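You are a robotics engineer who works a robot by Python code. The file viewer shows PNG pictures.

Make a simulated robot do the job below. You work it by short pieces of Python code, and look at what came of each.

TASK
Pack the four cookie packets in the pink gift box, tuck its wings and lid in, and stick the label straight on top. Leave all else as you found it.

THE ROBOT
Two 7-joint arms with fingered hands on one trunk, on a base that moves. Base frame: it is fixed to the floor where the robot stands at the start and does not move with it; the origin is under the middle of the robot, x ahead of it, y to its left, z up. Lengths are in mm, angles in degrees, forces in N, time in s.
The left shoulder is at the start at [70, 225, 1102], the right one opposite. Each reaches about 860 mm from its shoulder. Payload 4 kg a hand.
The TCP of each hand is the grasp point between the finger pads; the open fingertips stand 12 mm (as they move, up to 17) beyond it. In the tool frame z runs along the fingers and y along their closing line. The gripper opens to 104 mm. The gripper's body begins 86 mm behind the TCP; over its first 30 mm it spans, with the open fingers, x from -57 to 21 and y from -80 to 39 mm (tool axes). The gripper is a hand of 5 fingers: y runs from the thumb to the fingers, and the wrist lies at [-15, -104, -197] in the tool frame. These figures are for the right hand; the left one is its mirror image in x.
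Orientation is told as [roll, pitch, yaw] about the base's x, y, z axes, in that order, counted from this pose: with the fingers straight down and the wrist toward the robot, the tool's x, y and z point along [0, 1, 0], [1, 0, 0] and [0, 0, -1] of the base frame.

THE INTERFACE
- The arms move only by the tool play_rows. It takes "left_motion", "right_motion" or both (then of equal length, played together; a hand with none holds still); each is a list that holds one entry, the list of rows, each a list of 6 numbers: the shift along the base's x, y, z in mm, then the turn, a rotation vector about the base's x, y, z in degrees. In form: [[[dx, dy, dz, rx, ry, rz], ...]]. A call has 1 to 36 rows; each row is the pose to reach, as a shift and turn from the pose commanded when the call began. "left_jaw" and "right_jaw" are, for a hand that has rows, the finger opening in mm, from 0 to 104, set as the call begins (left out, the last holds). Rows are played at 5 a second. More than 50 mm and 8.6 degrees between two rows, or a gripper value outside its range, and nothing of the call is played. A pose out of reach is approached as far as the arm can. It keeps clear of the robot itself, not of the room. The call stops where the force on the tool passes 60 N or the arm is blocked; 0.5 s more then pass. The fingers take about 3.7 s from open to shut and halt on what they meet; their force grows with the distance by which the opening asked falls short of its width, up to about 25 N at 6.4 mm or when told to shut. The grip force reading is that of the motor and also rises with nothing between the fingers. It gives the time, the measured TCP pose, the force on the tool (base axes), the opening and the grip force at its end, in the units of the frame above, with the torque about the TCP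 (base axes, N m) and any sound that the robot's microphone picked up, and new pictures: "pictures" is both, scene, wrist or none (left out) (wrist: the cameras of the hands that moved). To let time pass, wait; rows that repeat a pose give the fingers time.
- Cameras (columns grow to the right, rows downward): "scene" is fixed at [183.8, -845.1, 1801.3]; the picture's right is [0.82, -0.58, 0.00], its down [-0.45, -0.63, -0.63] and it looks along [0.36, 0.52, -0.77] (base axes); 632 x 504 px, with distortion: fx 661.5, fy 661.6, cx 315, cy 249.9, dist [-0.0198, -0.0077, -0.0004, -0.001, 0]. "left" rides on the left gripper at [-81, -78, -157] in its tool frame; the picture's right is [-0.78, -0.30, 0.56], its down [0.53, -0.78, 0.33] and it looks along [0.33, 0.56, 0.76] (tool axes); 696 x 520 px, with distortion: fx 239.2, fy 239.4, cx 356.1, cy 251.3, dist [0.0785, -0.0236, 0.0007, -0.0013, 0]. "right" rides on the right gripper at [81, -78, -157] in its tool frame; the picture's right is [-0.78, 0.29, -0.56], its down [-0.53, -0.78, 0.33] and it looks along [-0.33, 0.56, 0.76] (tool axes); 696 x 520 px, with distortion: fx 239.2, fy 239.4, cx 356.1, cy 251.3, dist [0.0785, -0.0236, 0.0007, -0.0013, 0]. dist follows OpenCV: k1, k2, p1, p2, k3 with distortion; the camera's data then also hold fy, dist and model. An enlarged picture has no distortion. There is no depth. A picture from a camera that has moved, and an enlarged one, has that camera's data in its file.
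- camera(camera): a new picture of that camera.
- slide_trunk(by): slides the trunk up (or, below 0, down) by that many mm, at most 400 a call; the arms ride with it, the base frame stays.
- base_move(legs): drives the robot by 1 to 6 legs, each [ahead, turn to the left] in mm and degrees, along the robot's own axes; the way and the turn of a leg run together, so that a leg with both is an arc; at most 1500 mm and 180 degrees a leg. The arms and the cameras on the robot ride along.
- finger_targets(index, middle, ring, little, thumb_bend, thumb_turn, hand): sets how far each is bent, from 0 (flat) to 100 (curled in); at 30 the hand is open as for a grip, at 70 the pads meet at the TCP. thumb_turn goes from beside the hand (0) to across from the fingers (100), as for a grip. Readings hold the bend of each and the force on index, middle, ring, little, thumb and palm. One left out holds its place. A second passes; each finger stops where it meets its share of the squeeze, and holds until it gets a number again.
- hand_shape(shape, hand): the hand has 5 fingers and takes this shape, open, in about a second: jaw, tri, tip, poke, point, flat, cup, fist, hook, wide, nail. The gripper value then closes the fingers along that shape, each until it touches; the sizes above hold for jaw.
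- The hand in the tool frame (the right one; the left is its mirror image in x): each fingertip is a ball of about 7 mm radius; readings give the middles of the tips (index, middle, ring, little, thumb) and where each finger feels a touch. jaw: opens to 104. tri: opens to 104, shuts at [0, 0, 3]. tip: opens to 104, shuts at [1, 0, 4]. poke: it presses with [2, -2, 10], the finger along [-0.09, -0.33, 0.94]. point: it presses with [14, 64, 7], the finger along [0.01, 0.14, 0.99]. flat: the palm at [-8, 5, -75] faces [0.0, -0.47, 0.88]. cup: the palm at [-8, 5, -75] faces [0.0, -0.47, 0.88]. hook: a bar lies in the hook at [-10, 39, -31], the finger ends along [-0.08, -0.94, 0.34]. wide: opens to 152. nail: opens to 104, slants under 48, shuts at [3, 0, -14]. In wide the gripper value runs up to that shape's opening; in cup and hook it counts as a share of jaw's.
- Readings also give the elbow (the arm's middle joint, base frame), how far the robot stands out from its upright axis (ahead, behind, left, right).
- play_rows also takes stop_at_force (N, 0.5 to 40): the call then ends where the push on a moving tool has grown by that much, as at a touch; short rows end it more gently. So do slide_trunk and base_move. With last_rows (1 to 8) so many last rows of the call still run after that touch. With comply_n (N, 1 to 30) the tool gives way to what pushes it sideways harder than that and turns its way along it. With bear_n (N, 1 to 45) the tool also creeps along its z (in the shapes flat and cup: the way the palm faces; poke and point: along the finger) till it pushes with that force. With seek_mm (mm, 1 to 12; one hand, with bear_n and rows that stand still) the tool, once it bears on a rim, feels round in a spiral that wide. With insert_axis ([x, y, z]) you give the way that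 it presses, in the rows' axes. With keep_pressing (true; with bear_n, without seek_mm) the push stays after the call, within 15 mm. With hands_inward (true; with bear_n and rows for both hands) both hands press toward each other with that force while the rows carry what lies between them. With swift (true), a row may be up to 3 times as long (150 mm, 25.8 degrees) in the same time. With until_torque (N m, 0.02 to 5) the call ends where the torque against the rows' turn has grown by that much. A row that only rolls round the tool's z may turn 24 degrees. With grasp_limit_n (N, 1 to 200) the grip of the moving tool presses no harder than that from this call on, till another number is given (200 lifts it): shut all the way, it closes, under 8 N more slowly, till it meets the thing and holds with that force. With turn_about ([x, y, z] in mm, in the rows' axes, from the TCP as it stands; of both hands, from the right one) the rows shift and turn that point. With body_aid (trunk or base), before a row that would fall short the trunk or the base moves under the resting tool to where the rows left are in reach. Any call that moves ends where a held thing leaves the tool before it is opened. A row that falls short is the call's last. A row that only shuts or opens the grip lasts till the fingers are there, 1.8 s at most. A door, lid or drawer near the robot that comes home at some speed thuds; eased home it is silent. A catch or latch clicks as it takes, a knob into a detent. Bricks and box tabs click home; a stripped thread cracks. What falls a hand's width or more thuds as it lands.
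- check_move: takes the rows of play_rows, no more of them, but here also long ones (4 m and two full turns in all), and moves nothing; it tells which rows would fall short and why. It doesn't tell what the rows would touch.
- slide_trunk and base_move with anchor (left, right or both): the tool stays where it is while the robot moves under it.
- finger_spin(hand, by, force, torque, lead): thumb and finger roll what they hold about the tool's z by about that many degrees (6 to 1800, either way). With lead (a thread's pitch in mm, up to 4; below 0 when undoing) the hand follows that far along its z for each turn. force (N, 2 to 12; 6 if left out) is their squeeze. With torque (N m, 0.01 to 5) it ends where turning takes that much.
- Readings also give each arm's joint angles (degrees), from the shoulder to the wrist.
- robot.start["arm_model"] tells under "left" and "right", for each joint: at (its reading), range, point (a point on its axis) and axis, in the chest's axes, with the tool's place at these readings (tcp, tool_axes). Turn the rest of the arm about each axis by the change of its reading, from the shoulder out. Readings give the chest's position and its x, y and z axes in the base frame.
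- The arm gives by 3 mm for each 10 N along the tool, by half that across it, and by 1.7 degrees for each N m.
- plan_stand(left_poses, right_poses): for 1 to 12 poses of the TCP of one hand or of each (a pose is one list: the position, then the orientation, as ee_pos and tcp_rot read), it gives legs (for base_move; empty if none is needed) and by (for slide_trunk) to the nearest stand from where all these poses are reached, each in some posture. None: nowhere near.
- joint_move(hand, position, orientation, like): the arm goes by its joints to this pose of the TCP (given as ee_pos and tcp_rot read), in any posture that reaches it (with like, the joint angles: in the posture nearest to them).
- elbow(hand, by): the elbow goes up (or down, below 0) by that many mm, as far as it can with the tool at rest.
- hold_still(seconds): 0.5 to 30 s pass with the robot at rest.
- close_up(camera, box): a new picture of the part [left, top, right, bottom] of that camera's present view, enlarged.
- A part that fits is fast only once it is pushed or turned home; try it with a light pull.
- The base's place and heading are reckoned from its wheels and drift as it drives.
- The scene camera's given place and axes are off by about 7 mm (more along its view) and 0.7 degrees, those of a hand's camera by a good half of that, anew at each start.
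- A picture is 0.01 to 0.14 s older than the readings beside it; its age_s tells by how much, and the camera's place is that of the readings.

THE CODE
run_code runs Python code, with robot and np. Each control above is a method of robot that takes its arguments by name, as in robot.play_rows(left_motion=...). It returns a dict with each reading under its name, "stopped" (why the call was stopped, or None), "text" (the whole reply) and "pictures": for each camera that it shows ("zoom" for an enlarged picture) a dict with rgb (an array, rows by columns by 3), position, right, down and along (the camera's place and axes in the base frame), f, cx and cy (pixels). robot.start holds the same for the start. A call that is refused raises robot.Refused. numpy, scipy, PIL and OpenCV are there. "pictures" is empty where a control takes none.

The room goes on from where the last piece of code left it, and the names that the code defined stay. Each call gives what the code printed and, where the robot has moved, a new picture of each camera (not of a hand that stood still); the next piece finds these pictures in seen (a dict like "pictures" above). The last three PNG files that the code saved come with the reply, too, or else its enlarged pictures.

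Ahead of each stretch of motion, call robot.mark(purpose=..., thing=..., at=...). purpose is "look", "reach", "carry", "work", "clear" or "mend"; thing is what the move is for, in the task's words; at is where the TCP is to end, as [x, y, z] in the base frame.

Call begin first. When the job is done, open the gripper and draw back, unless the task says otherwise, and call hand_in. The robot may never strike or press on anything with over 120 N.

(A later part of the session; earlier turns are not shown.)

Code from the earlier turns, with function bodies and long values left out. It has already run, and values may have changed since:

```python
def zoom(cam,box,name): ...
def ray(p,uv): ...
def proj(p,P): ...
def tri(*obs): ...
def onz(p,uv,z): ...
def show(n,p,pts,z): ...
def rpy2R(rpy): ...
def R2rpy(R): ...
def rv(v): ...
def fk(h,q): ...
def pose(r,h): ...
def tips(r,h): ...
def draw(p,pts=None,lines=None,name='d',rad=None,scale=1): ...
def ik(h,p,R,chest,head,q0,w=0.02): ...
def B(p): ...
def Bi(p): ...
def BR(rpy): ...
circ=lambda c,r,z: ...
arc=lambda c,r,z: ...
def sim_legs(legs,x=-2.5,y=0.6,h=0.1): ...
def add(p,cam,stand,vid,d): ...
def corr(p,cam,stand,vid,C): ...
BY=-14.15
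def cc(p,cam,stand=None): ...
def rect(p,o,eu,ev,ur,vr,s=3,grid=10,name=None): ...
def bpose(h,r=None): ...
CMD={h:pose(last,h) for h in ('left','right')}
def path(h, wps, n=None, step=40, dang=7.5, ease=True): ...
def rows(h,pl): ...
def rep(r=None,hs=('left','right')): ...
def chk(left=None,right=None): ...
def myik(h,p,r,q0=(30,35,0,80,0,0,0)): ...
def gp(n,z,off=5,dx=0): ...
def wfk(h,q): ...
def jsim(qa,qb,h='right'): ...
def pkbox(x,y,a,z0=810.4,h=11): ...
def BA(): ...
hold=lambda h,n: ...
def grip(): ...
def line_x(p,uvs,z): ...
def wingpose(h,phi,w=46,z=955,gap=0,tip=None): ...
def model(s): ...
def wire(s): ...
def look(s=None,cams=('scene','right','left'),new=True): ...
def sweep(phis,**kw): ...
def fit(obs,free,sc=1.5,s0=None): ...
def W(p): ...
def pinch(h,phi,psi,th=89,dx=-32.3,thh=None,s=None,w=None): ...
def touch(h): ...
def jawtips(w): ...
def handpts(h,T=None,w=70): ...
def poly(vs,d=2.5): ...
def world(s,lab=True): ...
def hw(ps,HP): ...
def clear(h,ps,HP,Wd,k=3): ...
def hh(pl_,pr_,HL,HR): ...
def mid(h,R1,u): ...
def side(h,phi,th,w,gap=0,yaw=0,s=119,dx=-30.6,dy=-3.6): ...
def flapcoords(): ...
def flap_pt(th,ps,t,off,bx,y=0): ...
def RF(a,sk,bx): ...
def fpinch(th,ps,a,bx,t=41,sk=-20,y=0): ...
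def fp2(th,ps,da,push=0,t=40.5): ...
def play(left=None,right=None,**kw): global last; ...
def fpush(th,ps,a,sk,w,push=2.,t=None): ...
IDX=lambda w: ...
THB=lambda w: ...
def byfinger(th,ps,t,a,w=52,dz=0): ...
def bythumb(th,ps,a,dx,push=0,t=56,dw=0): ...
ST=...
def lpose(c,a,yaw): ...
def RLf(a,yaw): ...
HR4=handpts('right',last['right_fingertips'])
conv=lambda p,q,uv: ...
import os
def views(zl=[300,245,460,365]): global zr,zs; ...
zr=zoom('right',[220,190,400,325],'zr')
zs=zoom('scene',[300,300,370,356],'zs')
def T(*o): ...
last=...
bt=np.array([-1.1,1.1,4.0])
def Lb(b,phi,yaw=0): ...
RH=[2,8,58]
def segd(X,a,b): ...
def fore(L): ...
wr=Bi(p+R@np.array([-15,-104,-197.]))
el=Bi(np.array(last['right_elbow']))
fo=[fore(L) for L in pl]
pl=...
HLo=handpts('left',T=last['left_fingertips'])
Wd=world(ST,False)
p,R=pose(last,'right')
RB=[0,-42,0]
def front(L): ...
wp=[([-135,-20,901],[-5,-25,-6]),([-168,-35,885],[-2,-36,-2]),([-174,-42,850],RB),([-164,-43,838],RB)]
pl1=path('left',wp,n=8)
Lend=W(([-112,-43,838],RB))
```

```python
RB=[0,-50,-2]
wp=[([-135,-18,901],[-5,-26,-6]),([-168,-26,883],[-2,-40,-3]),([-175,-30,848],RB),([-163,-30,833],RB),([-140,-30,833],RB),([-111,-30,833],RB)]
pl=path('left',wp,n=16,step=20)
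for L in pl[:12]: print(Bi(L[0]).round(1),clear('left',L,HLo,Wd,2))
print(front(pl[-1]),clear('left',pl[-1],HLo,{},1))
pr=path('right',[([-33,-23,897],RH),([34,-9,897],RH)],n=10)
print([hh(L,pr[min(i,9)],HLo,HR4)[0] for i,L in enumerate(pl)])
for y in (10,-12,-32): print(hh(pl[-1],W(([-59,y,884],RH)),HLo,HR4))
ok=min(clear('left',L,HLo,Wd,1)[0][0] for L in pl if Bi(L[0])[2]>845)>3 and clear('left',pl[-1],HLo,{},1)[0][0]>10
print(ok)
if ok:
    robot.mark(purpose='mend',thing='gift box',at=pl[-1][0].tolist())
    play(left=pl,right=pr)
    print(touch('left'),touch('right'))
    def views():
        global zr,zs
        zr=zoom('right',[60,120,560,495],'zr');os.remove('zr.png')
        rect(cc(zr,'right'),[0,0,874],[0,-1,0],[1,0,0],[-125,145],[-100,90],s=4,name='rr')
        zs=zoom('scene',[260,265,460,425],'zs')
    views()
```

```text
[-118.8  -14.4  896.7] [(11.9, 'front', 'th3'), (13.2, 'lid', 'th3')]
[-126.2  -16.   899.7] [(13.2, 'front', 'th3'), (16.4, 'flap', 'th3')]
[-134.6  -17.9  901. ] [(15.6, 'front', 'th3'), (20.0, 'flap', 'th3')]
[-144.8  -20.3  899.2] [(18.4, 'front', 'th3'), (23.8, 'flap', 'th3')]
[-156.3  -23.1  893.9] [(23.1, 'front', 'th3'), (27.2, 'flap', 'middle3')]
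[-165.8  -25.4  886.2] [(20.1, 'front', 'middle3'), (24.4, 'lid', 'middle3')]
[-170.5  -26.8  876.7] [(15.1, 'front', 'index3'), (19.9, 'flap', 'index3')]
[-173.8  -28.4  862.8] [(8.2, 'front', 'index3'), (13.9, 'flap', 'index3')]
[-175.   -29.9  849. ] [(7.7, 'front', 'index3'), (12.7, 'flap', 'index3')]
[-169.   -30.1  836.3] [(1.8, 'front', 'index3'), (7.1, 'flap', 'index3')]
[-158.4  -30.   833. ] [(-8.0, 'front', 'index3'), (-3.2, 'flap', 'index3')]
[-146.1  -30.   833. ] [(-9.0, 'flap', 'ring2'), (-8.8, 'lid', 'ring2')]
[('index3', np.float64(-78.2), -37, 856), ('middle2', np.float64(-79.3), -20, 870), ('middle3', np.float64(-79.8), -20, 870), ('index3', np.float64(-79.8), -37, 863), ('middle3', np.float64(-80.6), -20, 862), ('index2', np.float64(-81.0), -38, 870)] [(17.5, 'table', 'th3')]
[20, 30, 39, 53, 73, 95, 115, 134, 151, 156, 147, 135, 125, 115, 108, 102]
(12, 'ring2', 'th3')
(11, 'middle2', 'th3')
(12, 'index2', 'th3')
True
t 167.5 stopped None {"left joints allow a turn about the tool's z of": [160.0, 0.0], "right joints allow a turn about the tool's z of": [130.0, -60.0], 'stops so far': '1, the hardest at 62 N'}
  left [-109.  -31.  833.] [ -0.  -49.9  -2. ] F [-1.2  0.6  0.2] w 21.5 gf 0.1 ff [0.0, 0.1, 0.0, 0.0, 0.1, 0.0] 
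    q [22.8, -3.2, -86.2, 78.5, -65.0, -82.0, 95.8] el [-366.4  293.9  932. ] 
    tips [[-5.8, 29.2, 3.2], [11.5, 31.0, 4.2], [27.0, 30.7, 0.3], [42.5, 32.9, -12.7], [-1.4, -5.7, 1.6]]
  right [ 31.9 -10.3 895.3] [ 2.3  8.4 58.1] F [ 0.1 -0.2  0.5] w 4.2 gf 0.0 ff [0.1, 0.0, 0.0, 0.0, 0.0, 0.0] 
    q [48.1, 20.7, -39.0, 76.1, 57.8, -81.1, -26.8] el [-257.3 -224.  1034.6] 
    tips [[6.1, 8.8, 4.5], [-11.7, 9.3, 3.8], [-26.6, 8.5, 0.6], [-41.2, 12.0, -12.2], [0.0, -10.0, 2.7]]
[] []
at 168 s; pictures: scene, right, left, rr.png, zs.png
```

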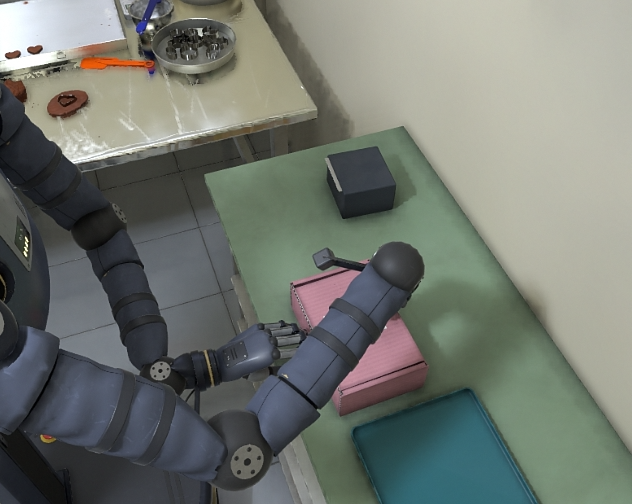

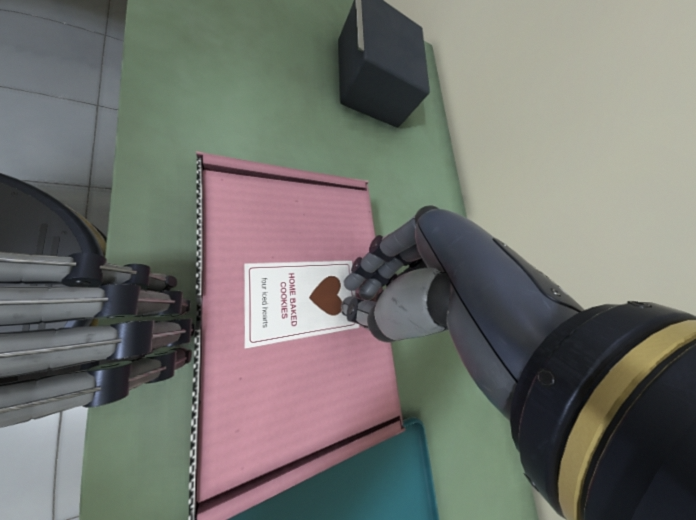

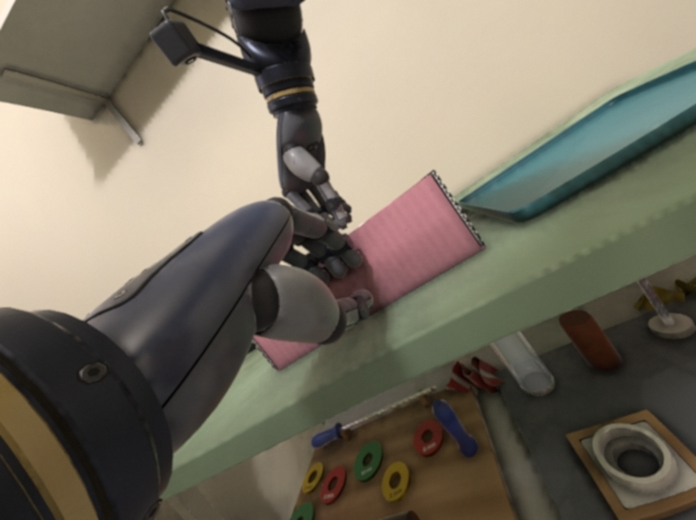

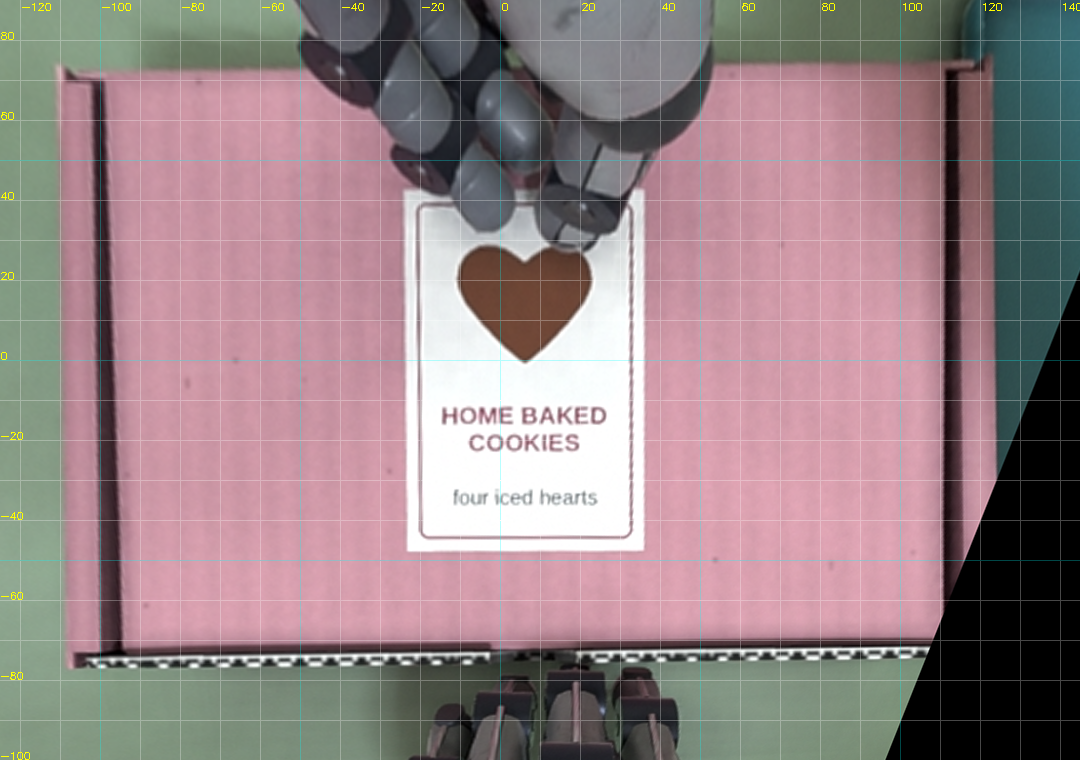

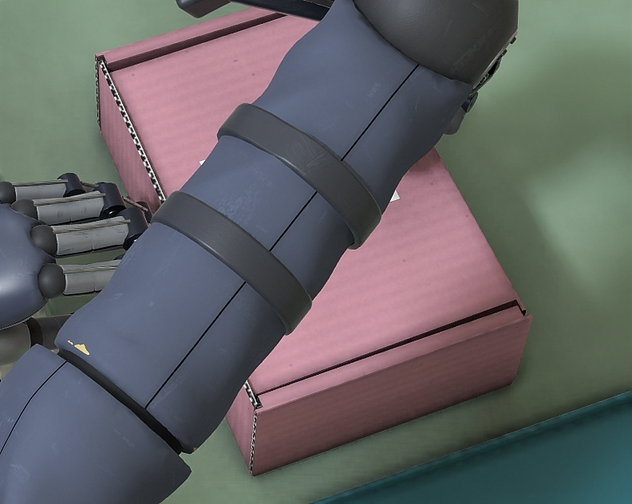

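```python
CMD['right']=pose(last,'right')
def stroke(y,first):
    robot.mark(purpose='work',thing='label',at=B([-56,y,884]).tolist())
    z0=888.5 if first else Bi(CMD['right'][0])[2]-1.5
    pr=[W(([35,y,z0],RH))]*2+[W(([35-91*u,y+0.5*u,z0-2*u],RH)) for u in np.linspace(0,1,11)[1:]]
    play(right=pr,bear_n=8)
    print(touch('right'),touch('left'),last['left_wrist_force'])
stroke(-8.5,True)
views()
```

```text
t 170.4 stopped None {'right_touch': [[2.0, 11.9, 12.6], [-14.3, 5.8, 10.5], None, None, None], "right joints allow a turn about the tool's z of": [90.0, -160.0], 'stops so far': '1, the hardest at 62 N'}
  right [-54.7  -5.8 882.7] [ 1.9  7.8 58.1] F [ 1.8 -0.2  4.7] w 3.9 gf 0.0 ff [1.2, 3.7, 0.1, 0.0, 0.0, 0.0] 
    q [36.1, 28.5, -38.4, 98.9, 55.5, -81.9, -16.6] el [-314.6 -264.2 1003. ] 
    tips [[5.8, 9.7, 4.4], [-10.9, 8.0, 3.8], [-26.6, 8.5, 0.6], [-41.2, 12.0, -12.2], [0.0, -10.0, 2.7]]
[[-51.5, 4.0, 868.7], [-40.7, -9.6, 871.0], None, None, None] [] [0.0, -0.5, -0.5]
at 170 s; pictures: scene, right, rr.png, zs.png
```

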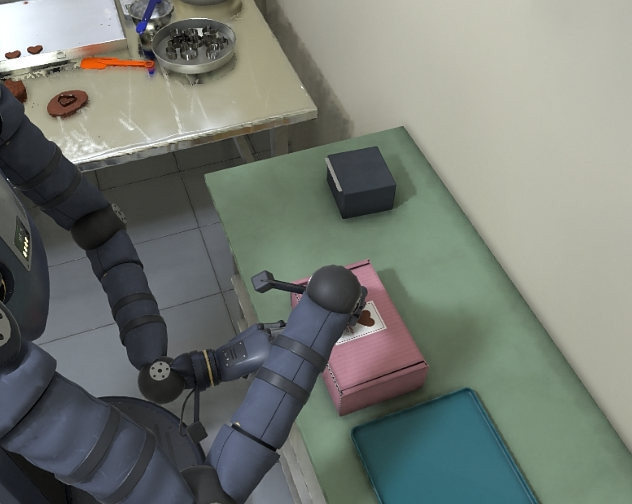

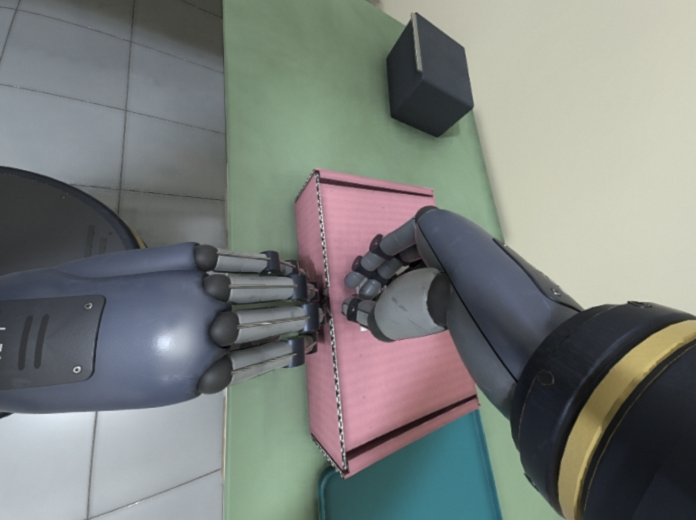

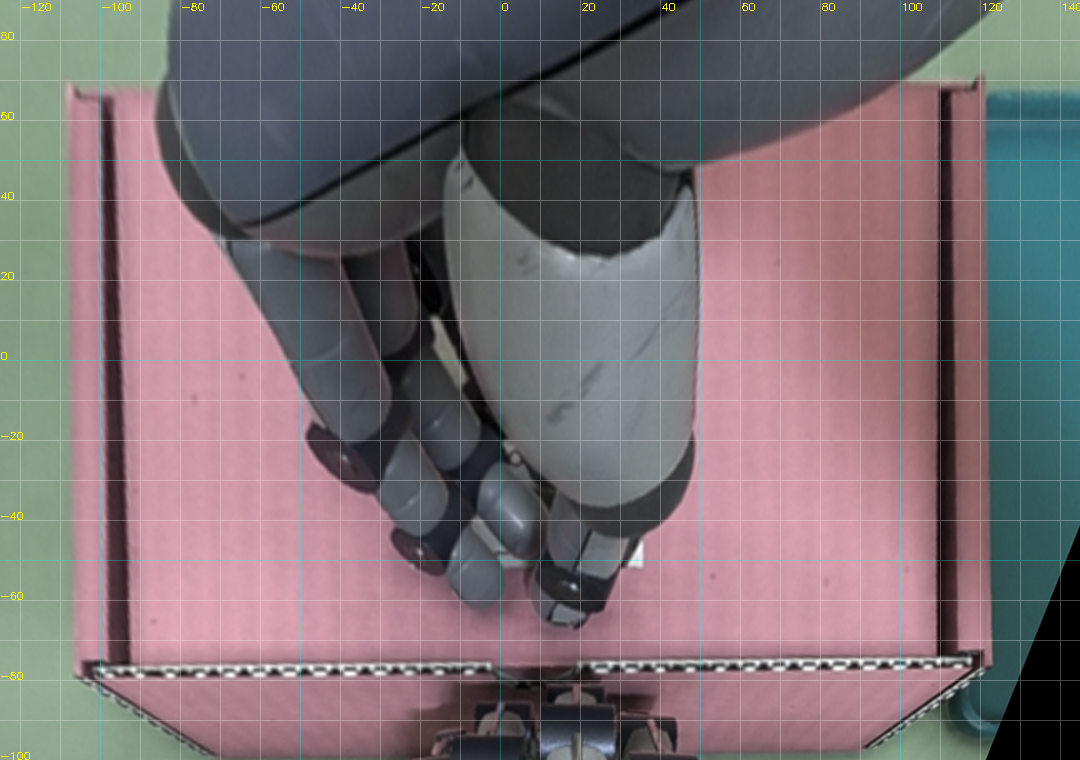

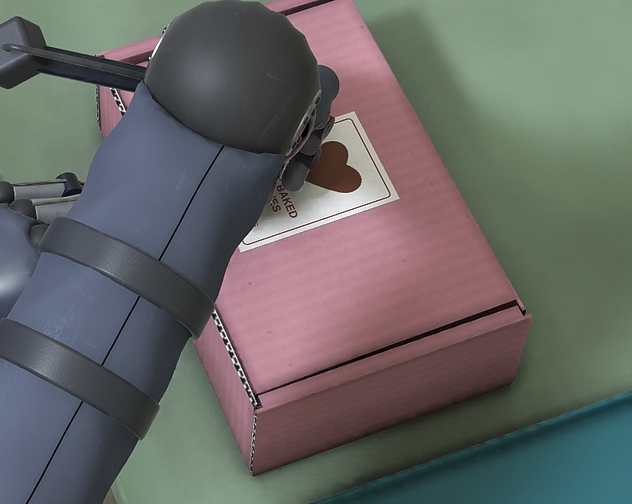

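```python
robot.mark(purpose='work',thing='label',at=B([-57,-27,883]).tolist())
pr=path('right',[([-53,7,882.5],RH),([-42,10,882.5],RH),([22,10,884.5],RH),([32,4,885],RH),([32,-21,885],RH),([22,-27,884.5],RH),([-57,-27,882.3],RH)],n=23,ease=False)
play(right=pr,bear_n=9)
print(touch('right'),touch('left'),last['left_wrist_force'])
views()
```

```text
t 175.5 stopped None {'right_touch': [None, None, [-27.9, 6.2, 6.2], None, None], "right joints allow a turn about the tool's z of": [100.0, -160.0], 'stops so far': '1, the hardest at 62 N'}
  right [-58.  -30.2 877.1] [ 2.   8.  57.9] F [ 0.6 -0.8  1.1] w 3.4 gf 0.1 ff [0.0, 0.1, 4.4, 0.0, 0.0, 0.1] 
    q [34.4, 31.1, -36.9, 99.3, 57.1, -81.2, -18.8] el [-326.9 -276.9 1004.3] 
    tips [[5.9, 8.5, 4.0], [-10.6, 10.1, 4.2], [-28.7, 9.3, 0.4], [-41.2, 12.0, -12.2], [0.0, -10.0, 2.7]]
[None, None, [-31.8, -40.5, 869.1], None, None] [] [-0.3, -0.7, -0.2]
at 176 s; pictures: scene, right, rr.png, zs.png
```

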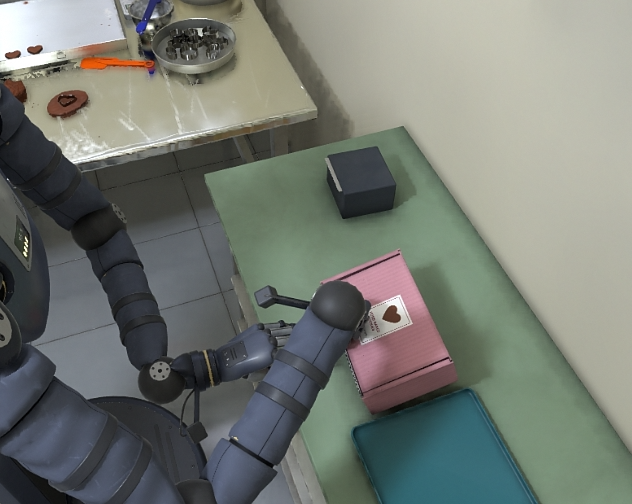

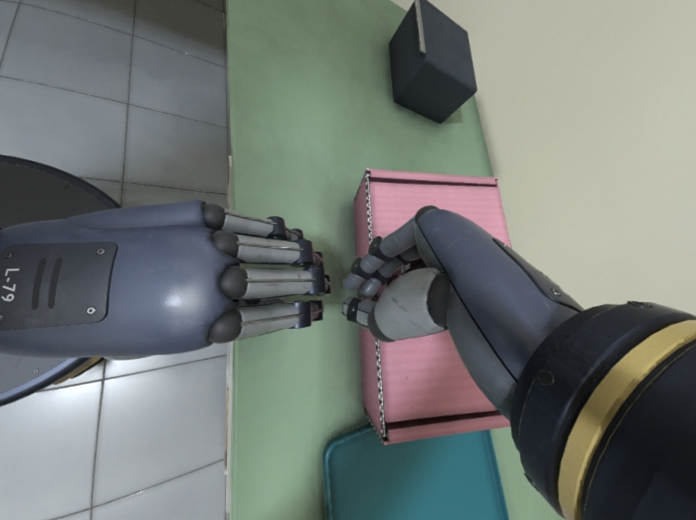

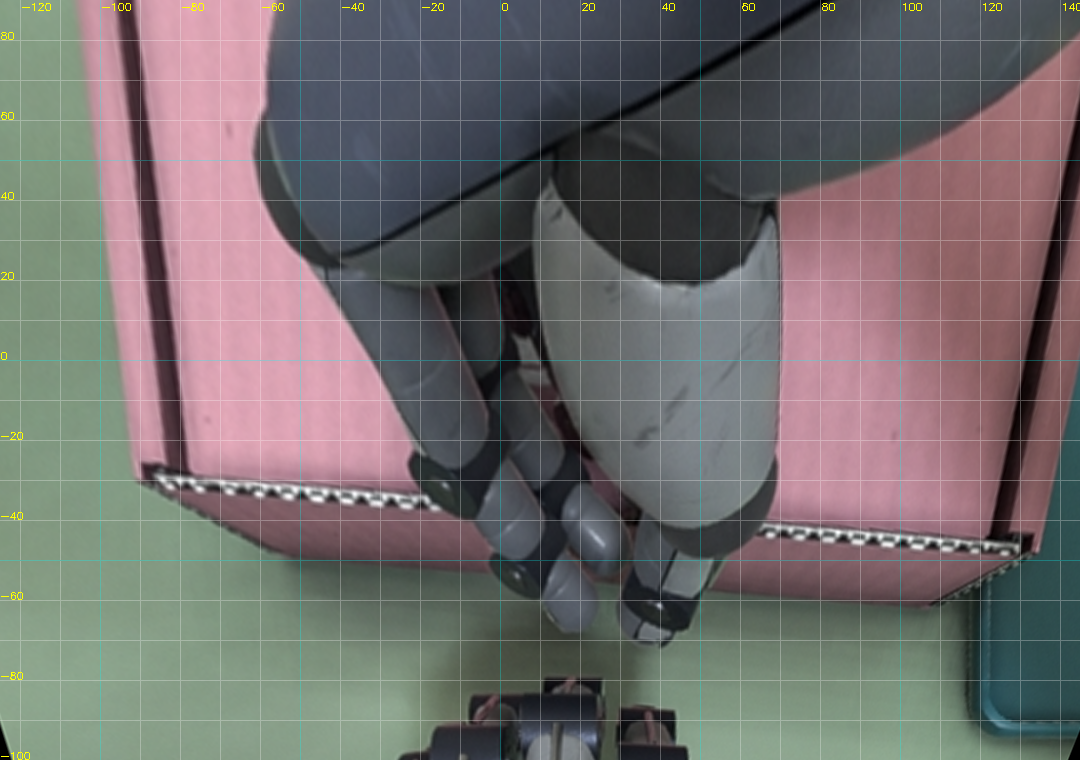

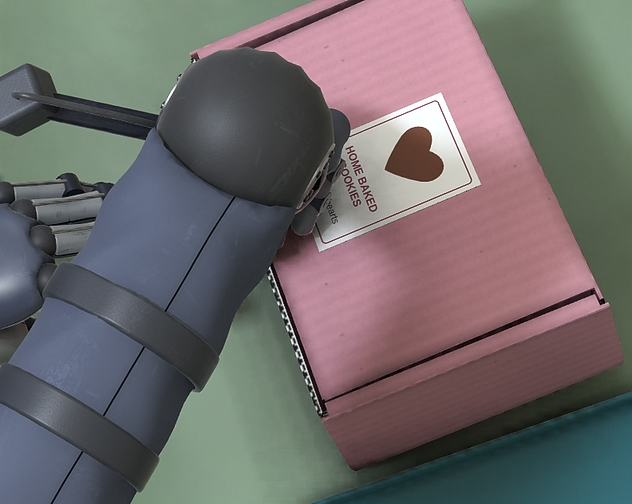

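```python
zs=zoom('scene',[290,235,510,411],'zs')
zr=zoom('right',[230,150,640,457],'zr')
zl=zoom('left',[240,150,540,375],'zl')
```

```text
at 176 s; pictures: zs.png, zr.png, zl.png
```

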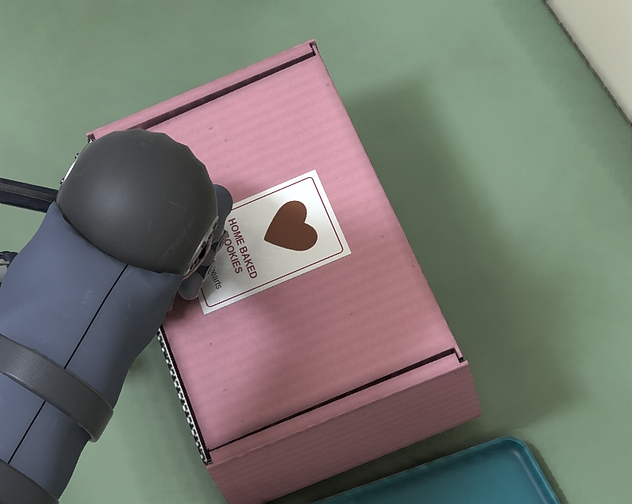

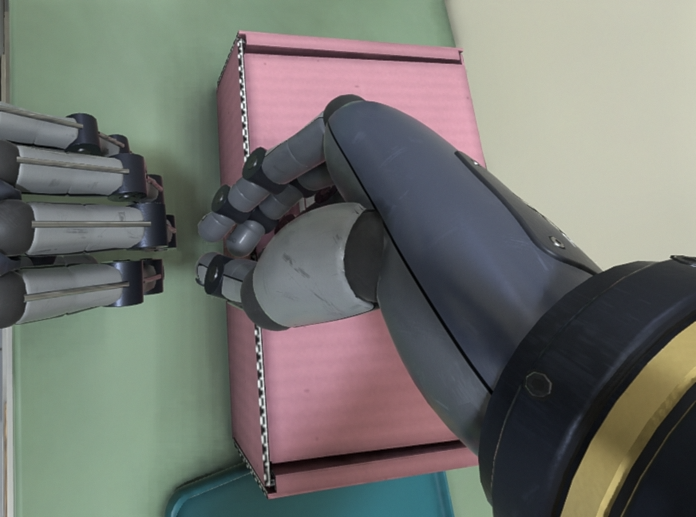

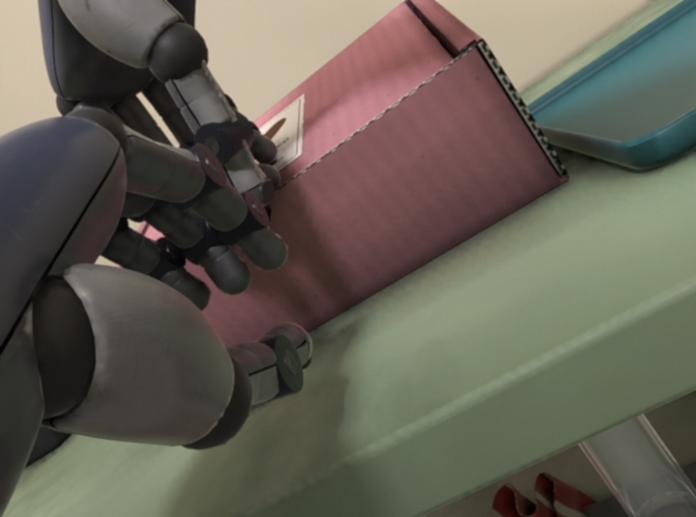

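```python
R_,S_,L_=cc(zr,'right'),cc(zs,'scene'),cc(zl,'left')
FLt=T((R_,(240,32)),(S_,(87,134)));BLt=T((R_,(462,49)),(S_,(313,40)))
FRt=T((R_,(269,499)),(S_,(207,464)),(L_,(482,39)));FRb=T((R_,(233,441)),(L_,(568,179)))
print(FLt,BLt,FRt,FRb,Bi(onz(R_,(216,88),803)),Bi(onz(R_,(233,441),803)))
d=BLt[0]-FLt[0];print('tilt',np.degrees(np.arcsin(d[2]/np.linalg.norm(d))),np.linalg.norm(d))
print(Bi(tips(last,'right')).round(1))
```

```text
(array([-26.1,  92.5, 869.8]), [0.7, 0.7]) (array([116.2,  82.1, 913.4]), [0.8, 0.8]) (array([ -43.7, -139. ,  869.6]), [1.5, 1.4, 2.3]) (array([ -22.4, -140.8,  801.2]), [1.7, 1.7]) [ -5.8  90.6 803. ] [ -23.6 -138.3  803. ]
tilt 16.992099615942447 149.19252662248203
[[-58.9 -20.3 872.2]
 [-44.2 -27.8 871.2]
 [-28.9 -37.8 874.4]
 [-15.6 -40.9 886.1]
 [-63.5 -38.8 875.8]]
at 176 s; pictures: none, as the robot has not moved
```

```python
for z in (815,820,825): print(z,[Bi(onz(S_,uv,z)).round(1) for uv in ((330,500),(420,466),(500,437))],[Bi(onz(R_,uv,z)).round(1) for uv in ((190,480),(238,463))])
print('BRb',[Bi(onz(S_,(481,413),z)).round(1) for z in (843,846)])
```

```text
815 [array([  27.4, -157.3,  815. ]), array([  84.5, -155.9,  815. ]), array([ 136.2, -155.3,  815. ])] [array([ -58.1, -143.9,  815. ]), array([ -28.3, -144.9,  815. ])]
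820 [array([  25.9, -159.4,  820. ]), array([  82.7, -157.9,  820. ]), array([ 134.1, -157.3,  820. ])] [array([ -60.2, -141.6,  820. ]), array([ -31. , -142.5,  820. ])]
825 [array([  24.3, -161.4,  825. ]), array([  80.8, -160. ,  825. ]), array([ 131.9, -159.3,  825. ])] [array([ -62.2, -139.2,  825. ]), array([ -33.8, -140.2,  825. ])]
BRb [array([ 121.5, -149.7,  843. ]), array([ 120.2, -150.9,  846. ])]
at 176 s; pictures: none, as the robot has not moved
```

```python
CMD['right']=pose(last,'right')
robot.mark(purpose='mend',thing='gift box',at=B([-36,-32,898]).tolist())
pr=[W((p,RH)) for p in ([-55,-30.4,878.3],[-50.5,-30.7,879.2],[-46,-31,880],[-42,-31.3,880.4],[-39,-31.6,880.6],[-37,-31.8,880.8],[-36,-31.8,882],[-36,-31.8,888],[-34,-31.8,898])]
play(right=pr)
print(touch('right'))
def views():
    global zr,zs
    zr=zoom('right',[130,100,630,475],'zr');os.remove('zr.png')
    rect(cc(zr,'right'),[0,0,874],[0,-1,0],[1,0,0],[-125,165],[-100,150],s=3,name='rr')
    zs=zoom('scene',[270,235,510,427],'zs')
    rect(cc(zs,'scene'),[0,0,874],[0,-1,0],[1,0,0],[-125,165],[-100,150],s=3,name='rs')
views()
```

```text
t 177.9 stopped None {"right joints allow a turn about the tool's z of": [90.0, -150.0], 'stops so far': '1, the hardest at 62 N'}
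  right [-34.6 -29.  896.2] [ 2.3  8.1 58. ] F [-0.2 -0.5 -0.1] w 3.1 gf 0.1 ff [0.1, 0.0, 0.0, 0.0, 0.0, 0.1] 
    q [39.1, 29.2, -36.8, 94.9, 58.6, -83.2, -20.0] el [-305.3 -267.2 1016.5] 
    tips [[5.9, 8.5, 4.0], [-10.5, 9.4, 3.6], [-28.5, 10.0, 0.9], [-41.2, 12.0, -12.2], [0.0, -10.0, 2.7]]
[]
at 178 s; pictures: scene, right, rr.png, zs.png, rs.png
```

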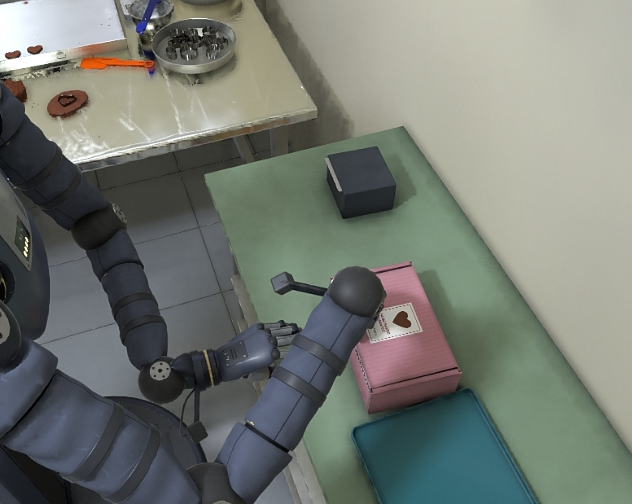

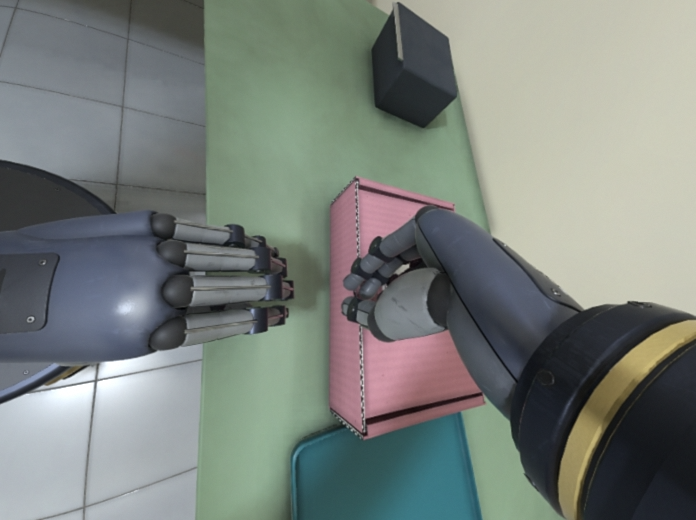

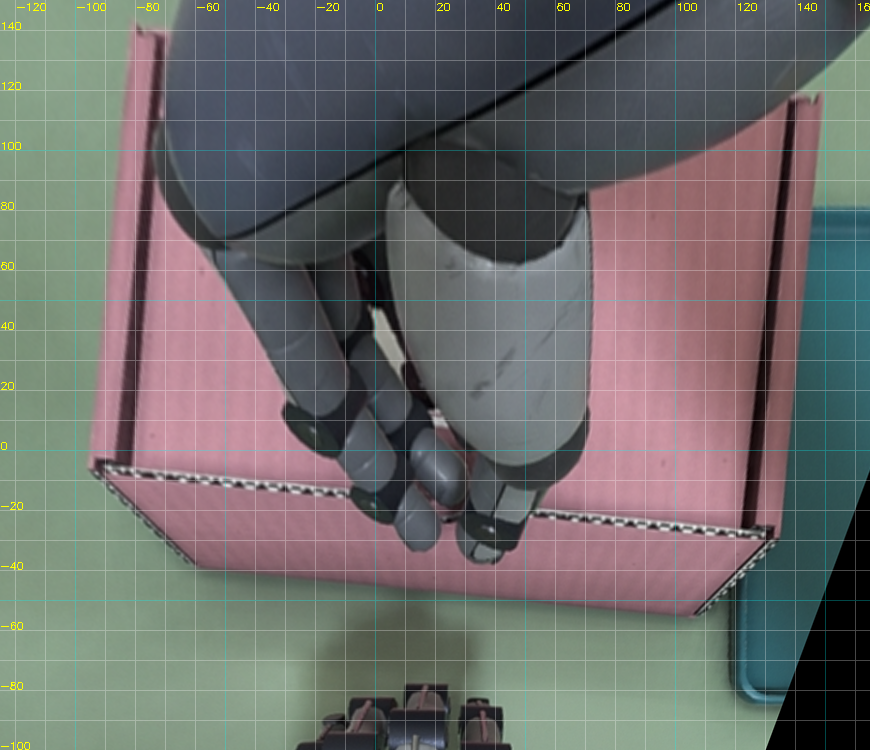

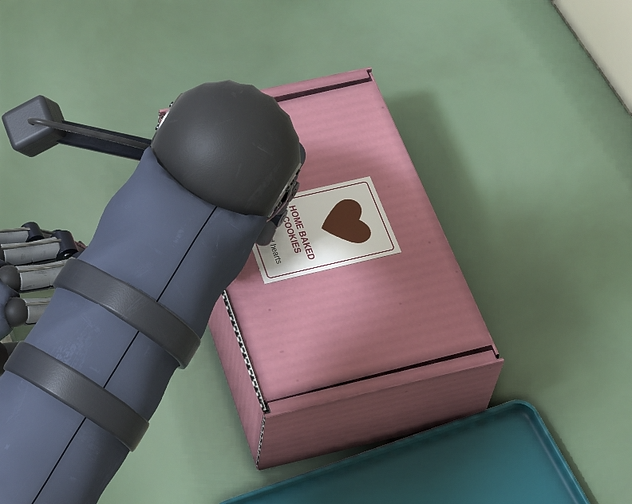

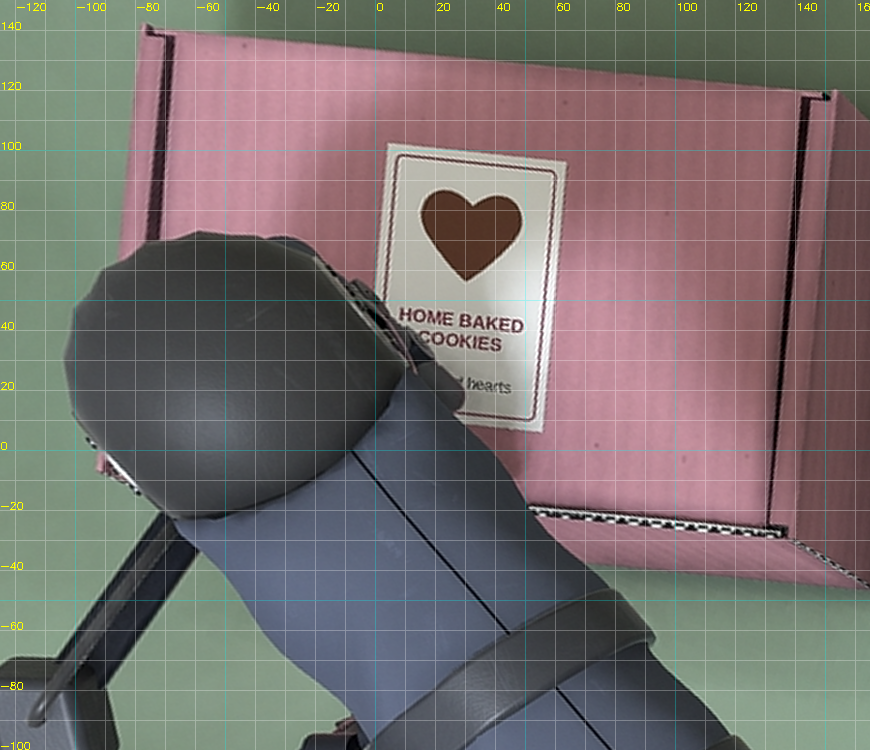

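```python
S0=cc(seen['scene'],'scene');print([Bi(onz(S0,uv,803)).round() for uv in ((404,128),(520,288),(630,438))])
CMD['right']=pose(last,'right')
ST.update(dx=56,dy=-27.5,yaw=-5.6);Wd=world(ST,False)
HRn=handpts('right',T=last['right_fingertips'])
def back(Rr):
    X=hw(Rr,HRn);f=X[:,0]-HRn[0][:,3];m=X[:,2]<879;o=np.argsort(np.where(m,f,1e9))[:6];return [(HRn[1][i],round(float(f[i]),1),round(X[i,1]),round(X[i,2])) for i in o]
wp=[([50,-29,904],RH),([135,-29,900],RH),([156,-28,884],RH),([150,-27,862],RH),([125,-20,860],RH),([90,-11,860],RH)]
pr=path('right',wp[:4],n=9)
a=np.array(wp[3][0],float);b=np.array(wp[-1][0],float)
pr+=[W((a+(b-a)*u,RH)) for u in (.13,.29,.46,.63,.78,.91,1)]
for q in pr: 
    X=hw(q,HRn);print(Bi(q[0]).round(1),clear('right',q,HRn,Wd,2),round((X[:,0]+HRn[0][:,3]).max()))
print(back(pr[-1]))
chk(right=pr)
```

```text
[array([328., 487., 803.]), array([338.,  -3., 803.]), array([ 347., -321.,  803.])]
[-18.7 -29.  898.6] [(11.2, 'front', 'index3'), (13.4, 'lid', 'middle3')] 56
[  3.4 -29.  901.4] [(15.6, 'lid', 'middle3'), (21.3, 'flap', 'index3')] 78
[ 30.1 -29.  903.5] [(17.0, 'lid', 'middle3'), (41.3, 'flap', 'th3')] 105
[ 59.6 -29.  904. ] [(16.7, 'lid', 'middle3'), (39.2, 'back', 'ring2')] 134
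[ 91.1 -29.3 903.2] [(15.1, 'lid', 'middle3'), (19.4, 'back', 'ring3')] 165
[120.7 -29.3 901.4] [(13.3, 'lid', 'index3'), (13.9, 'back', 'middle3')] 195
[146.2 -28.5 895.6] [(12.6, 'back', 'index3'), (13.5, 'lid', 'index3')] 221
[155.8 -27.8 878.3] [(10.9, 'back', 'th3'), (13.3, 'lid', 'th3')] 230
[150. -27. 862.] [(-0.3, 'back', 'th2'), (1.8, 'lid', 'th2')] 224
[142.2 -24.9 861.7] [(-6.4, 'back', 'th2'), (-5.6, 'lid', 'th2')] 217
[132.6 -22.4 861.4] [(-8.0, 'lid', 'th2'), (-7.8, 'back', 'index3')] 207
[122.4 -19.6 861.1] [(-8.0, 'lid', 'th2'), (-5.0, 'back', 'middle3')] 197
[112.2 -16.9 860.7] [(-9.3, 'back', 'middle2'), (-8.0, 'lid', 'th2')] 187
[103.2 -14.5 860.4] [(-8.0, 'lid', 'th2'), (-7.9, 'back', 'ring3')] 178
[ 95.4 -12.4 860.2] [(-9.2, 'back', 'ring2'), (-8.2, 'lid', 'th2')] 170
[ 90. -11. 860.] [(-8.1, 'lid', 'th2'), (-8.0, 'back', 'little3')] 164
[('th2', 70.3, -25, 876), ('th3', 71.8, -25, 876), ('th3', 74.4, -23, 868), ('th3', 77.0, -20, 859), ('index3', 82.1, -1, 855), ('index3', 84.3, 4, 860)]
16 right hand would fall short: row 8, 9 (row 8: the arm is stretched; short by 13.0 mm and 0.0 degrees; another posture of the arm reaches the last pose; with body_aid the robot looks for a place from which the rows are in reach)
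right fingertips at the last pose, as now bent (base frame): [[683.0, -400.0, 856.0], [694.0, -412.0, 856.0], [707.0, -423.0, 858.0], [720.0, -431.0, 870.0], [673.0, -417.0, 860.0]]
at 178 s; pictures: scene
```

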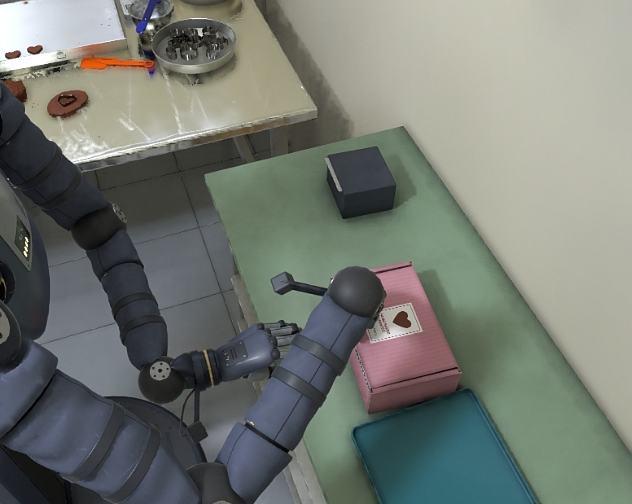

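```python
RH2=[1,4,35]
wp=[([50,-27,904],[1,6,48]),([138,-26,900],RH2),([158,-25,885],RH2),([152,-24,865],RH2)]
pr=path('right',wp,n=9)
a=np.array(wp[3][0],float);b=np.array([96,-5,864.])
pr+=[W((a+(b-a)*u,RH2)) for u in (.13,.29,.46,.63,.78,.91,1)]
print(back(pr[8]),back(pr[-1]))
pr+=[W((p,RH2)) for p in ([98,-4.5,872],[96,-3,888],[84,0,899],[62,3,900],[42,4,897])]
for q in pr[:9]: print(Bi(q[0]).round(1),clear('right',q,HRn,Wd,1))
t=robot.check_move(right_motion=rows('right',pr))['text'];print(t)
if 'every row is in reach' in t and 73<back(pr[15])[0][1]<80:
    robot.mark(purpose='mend',thing='gift box',at=B(b).tolist())
    play(right=pr);print(touch('left'))
    views()
```

```text
[('th3', 132.0, -32, 872), ('th3', 136.1, -30, 863), ('index3', 148.3, -14, 861), ('index3', 152.0, -11, 866), ('index2', 155.2, -7, 871), ('index3', 155.7, -7, 871)] [('th3', 76.0, -13, 871), ('th3', 80.1, -11, 862), ('index3', 92.3, 5, 860), ('index3', 96.0, 8, 865), ('index2', 99.2, 12, 870), ('index3', 99.7, 12, 870)]
[-18.7 -28.6 898.6] [(11.2, 'front', 'index3')]
[  3.4 -28.  901.3] [(15.7, 'lid', 'middle3')]
[ 30.  -27.4 903.5] [(17.3, 'lid', 'middle3')]
[ 59.5 -26.9 904. ] [(17.2, 'lid', 'middle3')]
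[ 90.9 -26.7 903.3] [(15.9, 'lid', 'middle3')]
[120.6 -26.4 901.6] [(13.8, 'lid', 'index3')]
[145.8 -25.6 897.4] [(13.3, 'lid', 'th3')]
[157.8 -24.9 881. ] [(10.0, 'back', 'th3')]
[152. -24. 865.] [(-3.0, 'back', 'th2')]
every row is in reach
right fingertips at the last pose, as now bent (base frame): [[644.0, -375.0, 894.0], [650.0, -391.0, 894.0], [657.0, -406.0, 896.0], [665.0, -419.0, 909.0], [628.0, -387.0, 896.0]]
t 182.6 stopped None {"right joints allow a turn about the tool's z of": [110.0, -80.0], 'stops so far': '1, the hardest at 62 N'}
  right [ 40.5   1.8 899.2] [ 0.8  4.  34.8] F [-0.6 -0.4  0.2] w 4.7 gf 0.1 ff [0.0, 0.0, 0.0, 0.0, 0.0, 0.0] 
    q [42.6, 20.1, -36.9, 85.7, 41.5, -76.6, -0.6] el [-275.9 -220.6 1014.9] 
    tips [[5.9, 8.5, 4.0], [-10.5, 9.4, 3.6], [-28.5, 10.0, 0.9], [-41.2, 12.0, -12.2], [0.0, -10.0, 2.7]]
[]
at 183 s; pictures: scene, right, rr.png, zs.png, rs.png
```

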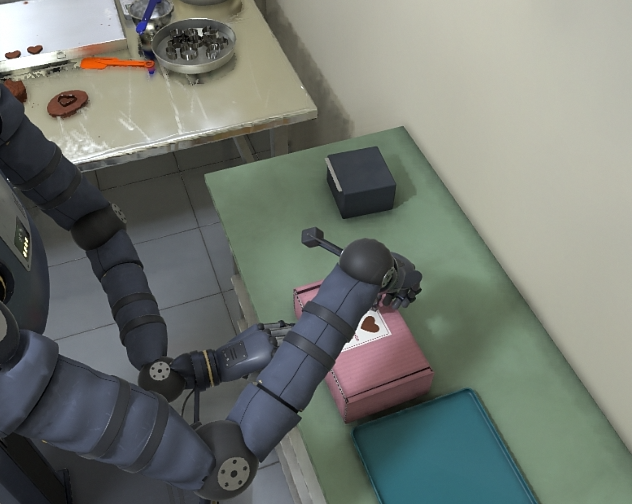

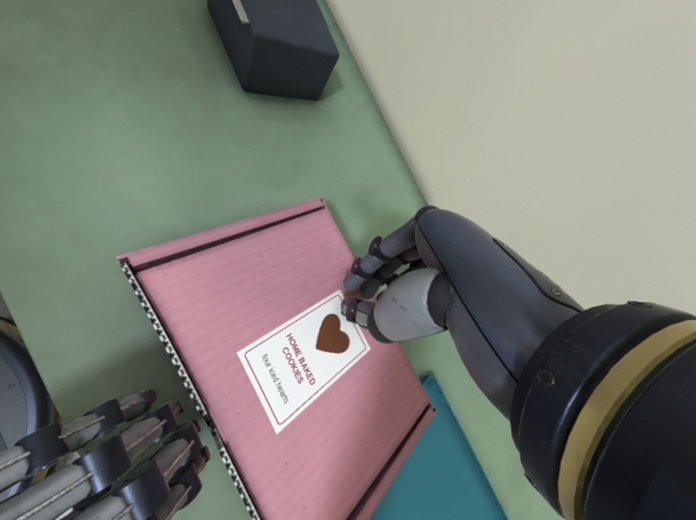

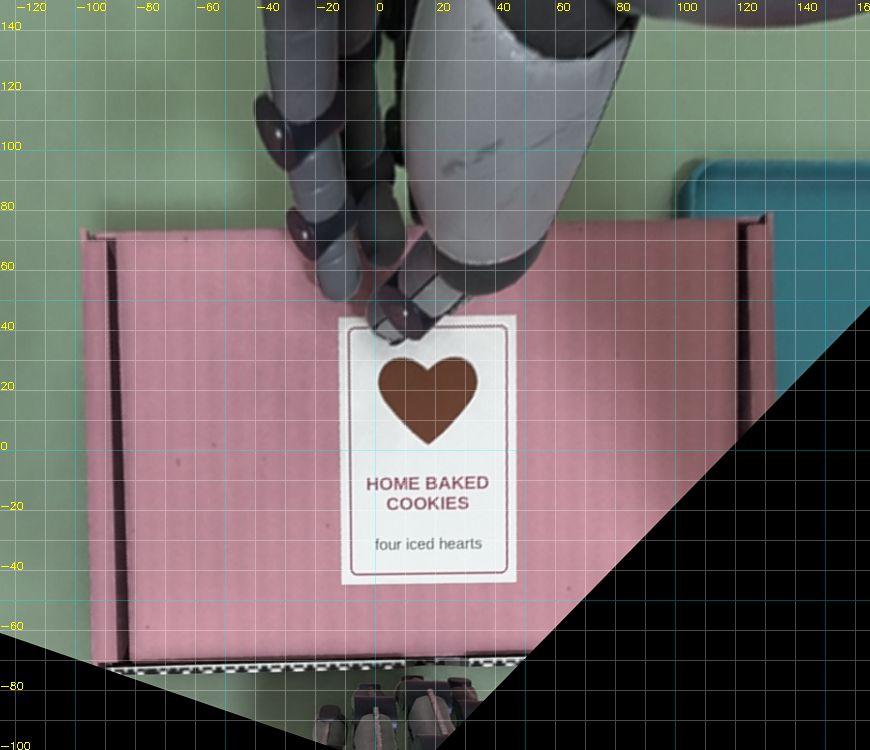

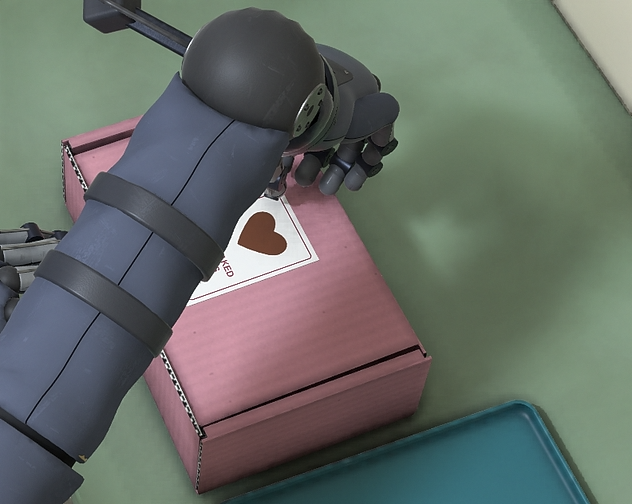

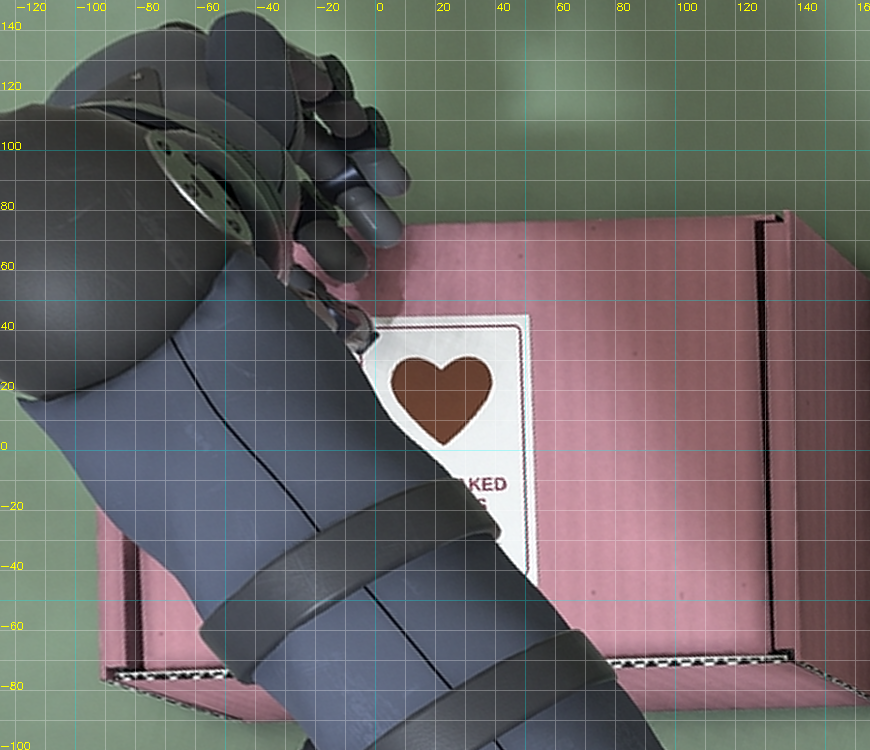

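```python
CMD['right']=pose(last,'right')
print([hh(CMD['left'],W(([-55,y,883],RH2)),HLo,HRn) for y in (-4,-42)])
def stroke(y,z0):
    robot.mark(purpose='work',thing='label',at=B([-54,y,883]).tolist())
    pr=[W(([37,y,z0],RH2))]*2+[W(([37-91*u,y-1.0*u,z0-2*u],RH2)) for u in np.linspace(0,1,11)[1:]]
    play(right=pr,bear_n=8)
    print(touch('right'),touch('left'),last['left_wrist_force'])
stroke(-4.5,888)
views()
```

```text
[(13, 'middle2', 'th3'), (14, 'index2', 'th3')]
t 185.5 stopped None {'right_touch': [[2.0, 11.2, 12.5], [-13.8, 7.3, 12.3], None, None, None], "right joints allow a turn about the tool's z of": [80.0, -180.0], 'stops so far': '1, the hardest at 62 N'}
  right [-51.5  -5.1 882.8] [ 1.2  3.8 35.3] F [2.4 0.6 6.4] w 3.8 gf 0.0 ff [3.8, 2.6, 0.0, 0.0, 0.1, 0.1] 
    q [29.7, 28.0, -36.0, 106.8, 39.2, -79.0, 7.0] el [-341.2 -263.6  984.1] 
    tips [[5.9, 9.2, 6.1], [-11.2, 10.6, 4.2], [-28.5, 10.0, 0.9], [-41.2, 12.0, -12.2], [0.0, -10.0, 2.7]]
[[-44.4, 2.7, 869.6], [-38.4, -12.5, 869.8], None, None, None] [] [0.2, -1.6, -0.1]
at 185 s; pictures: scene, right, rr.png, zs.png, rs.png
```

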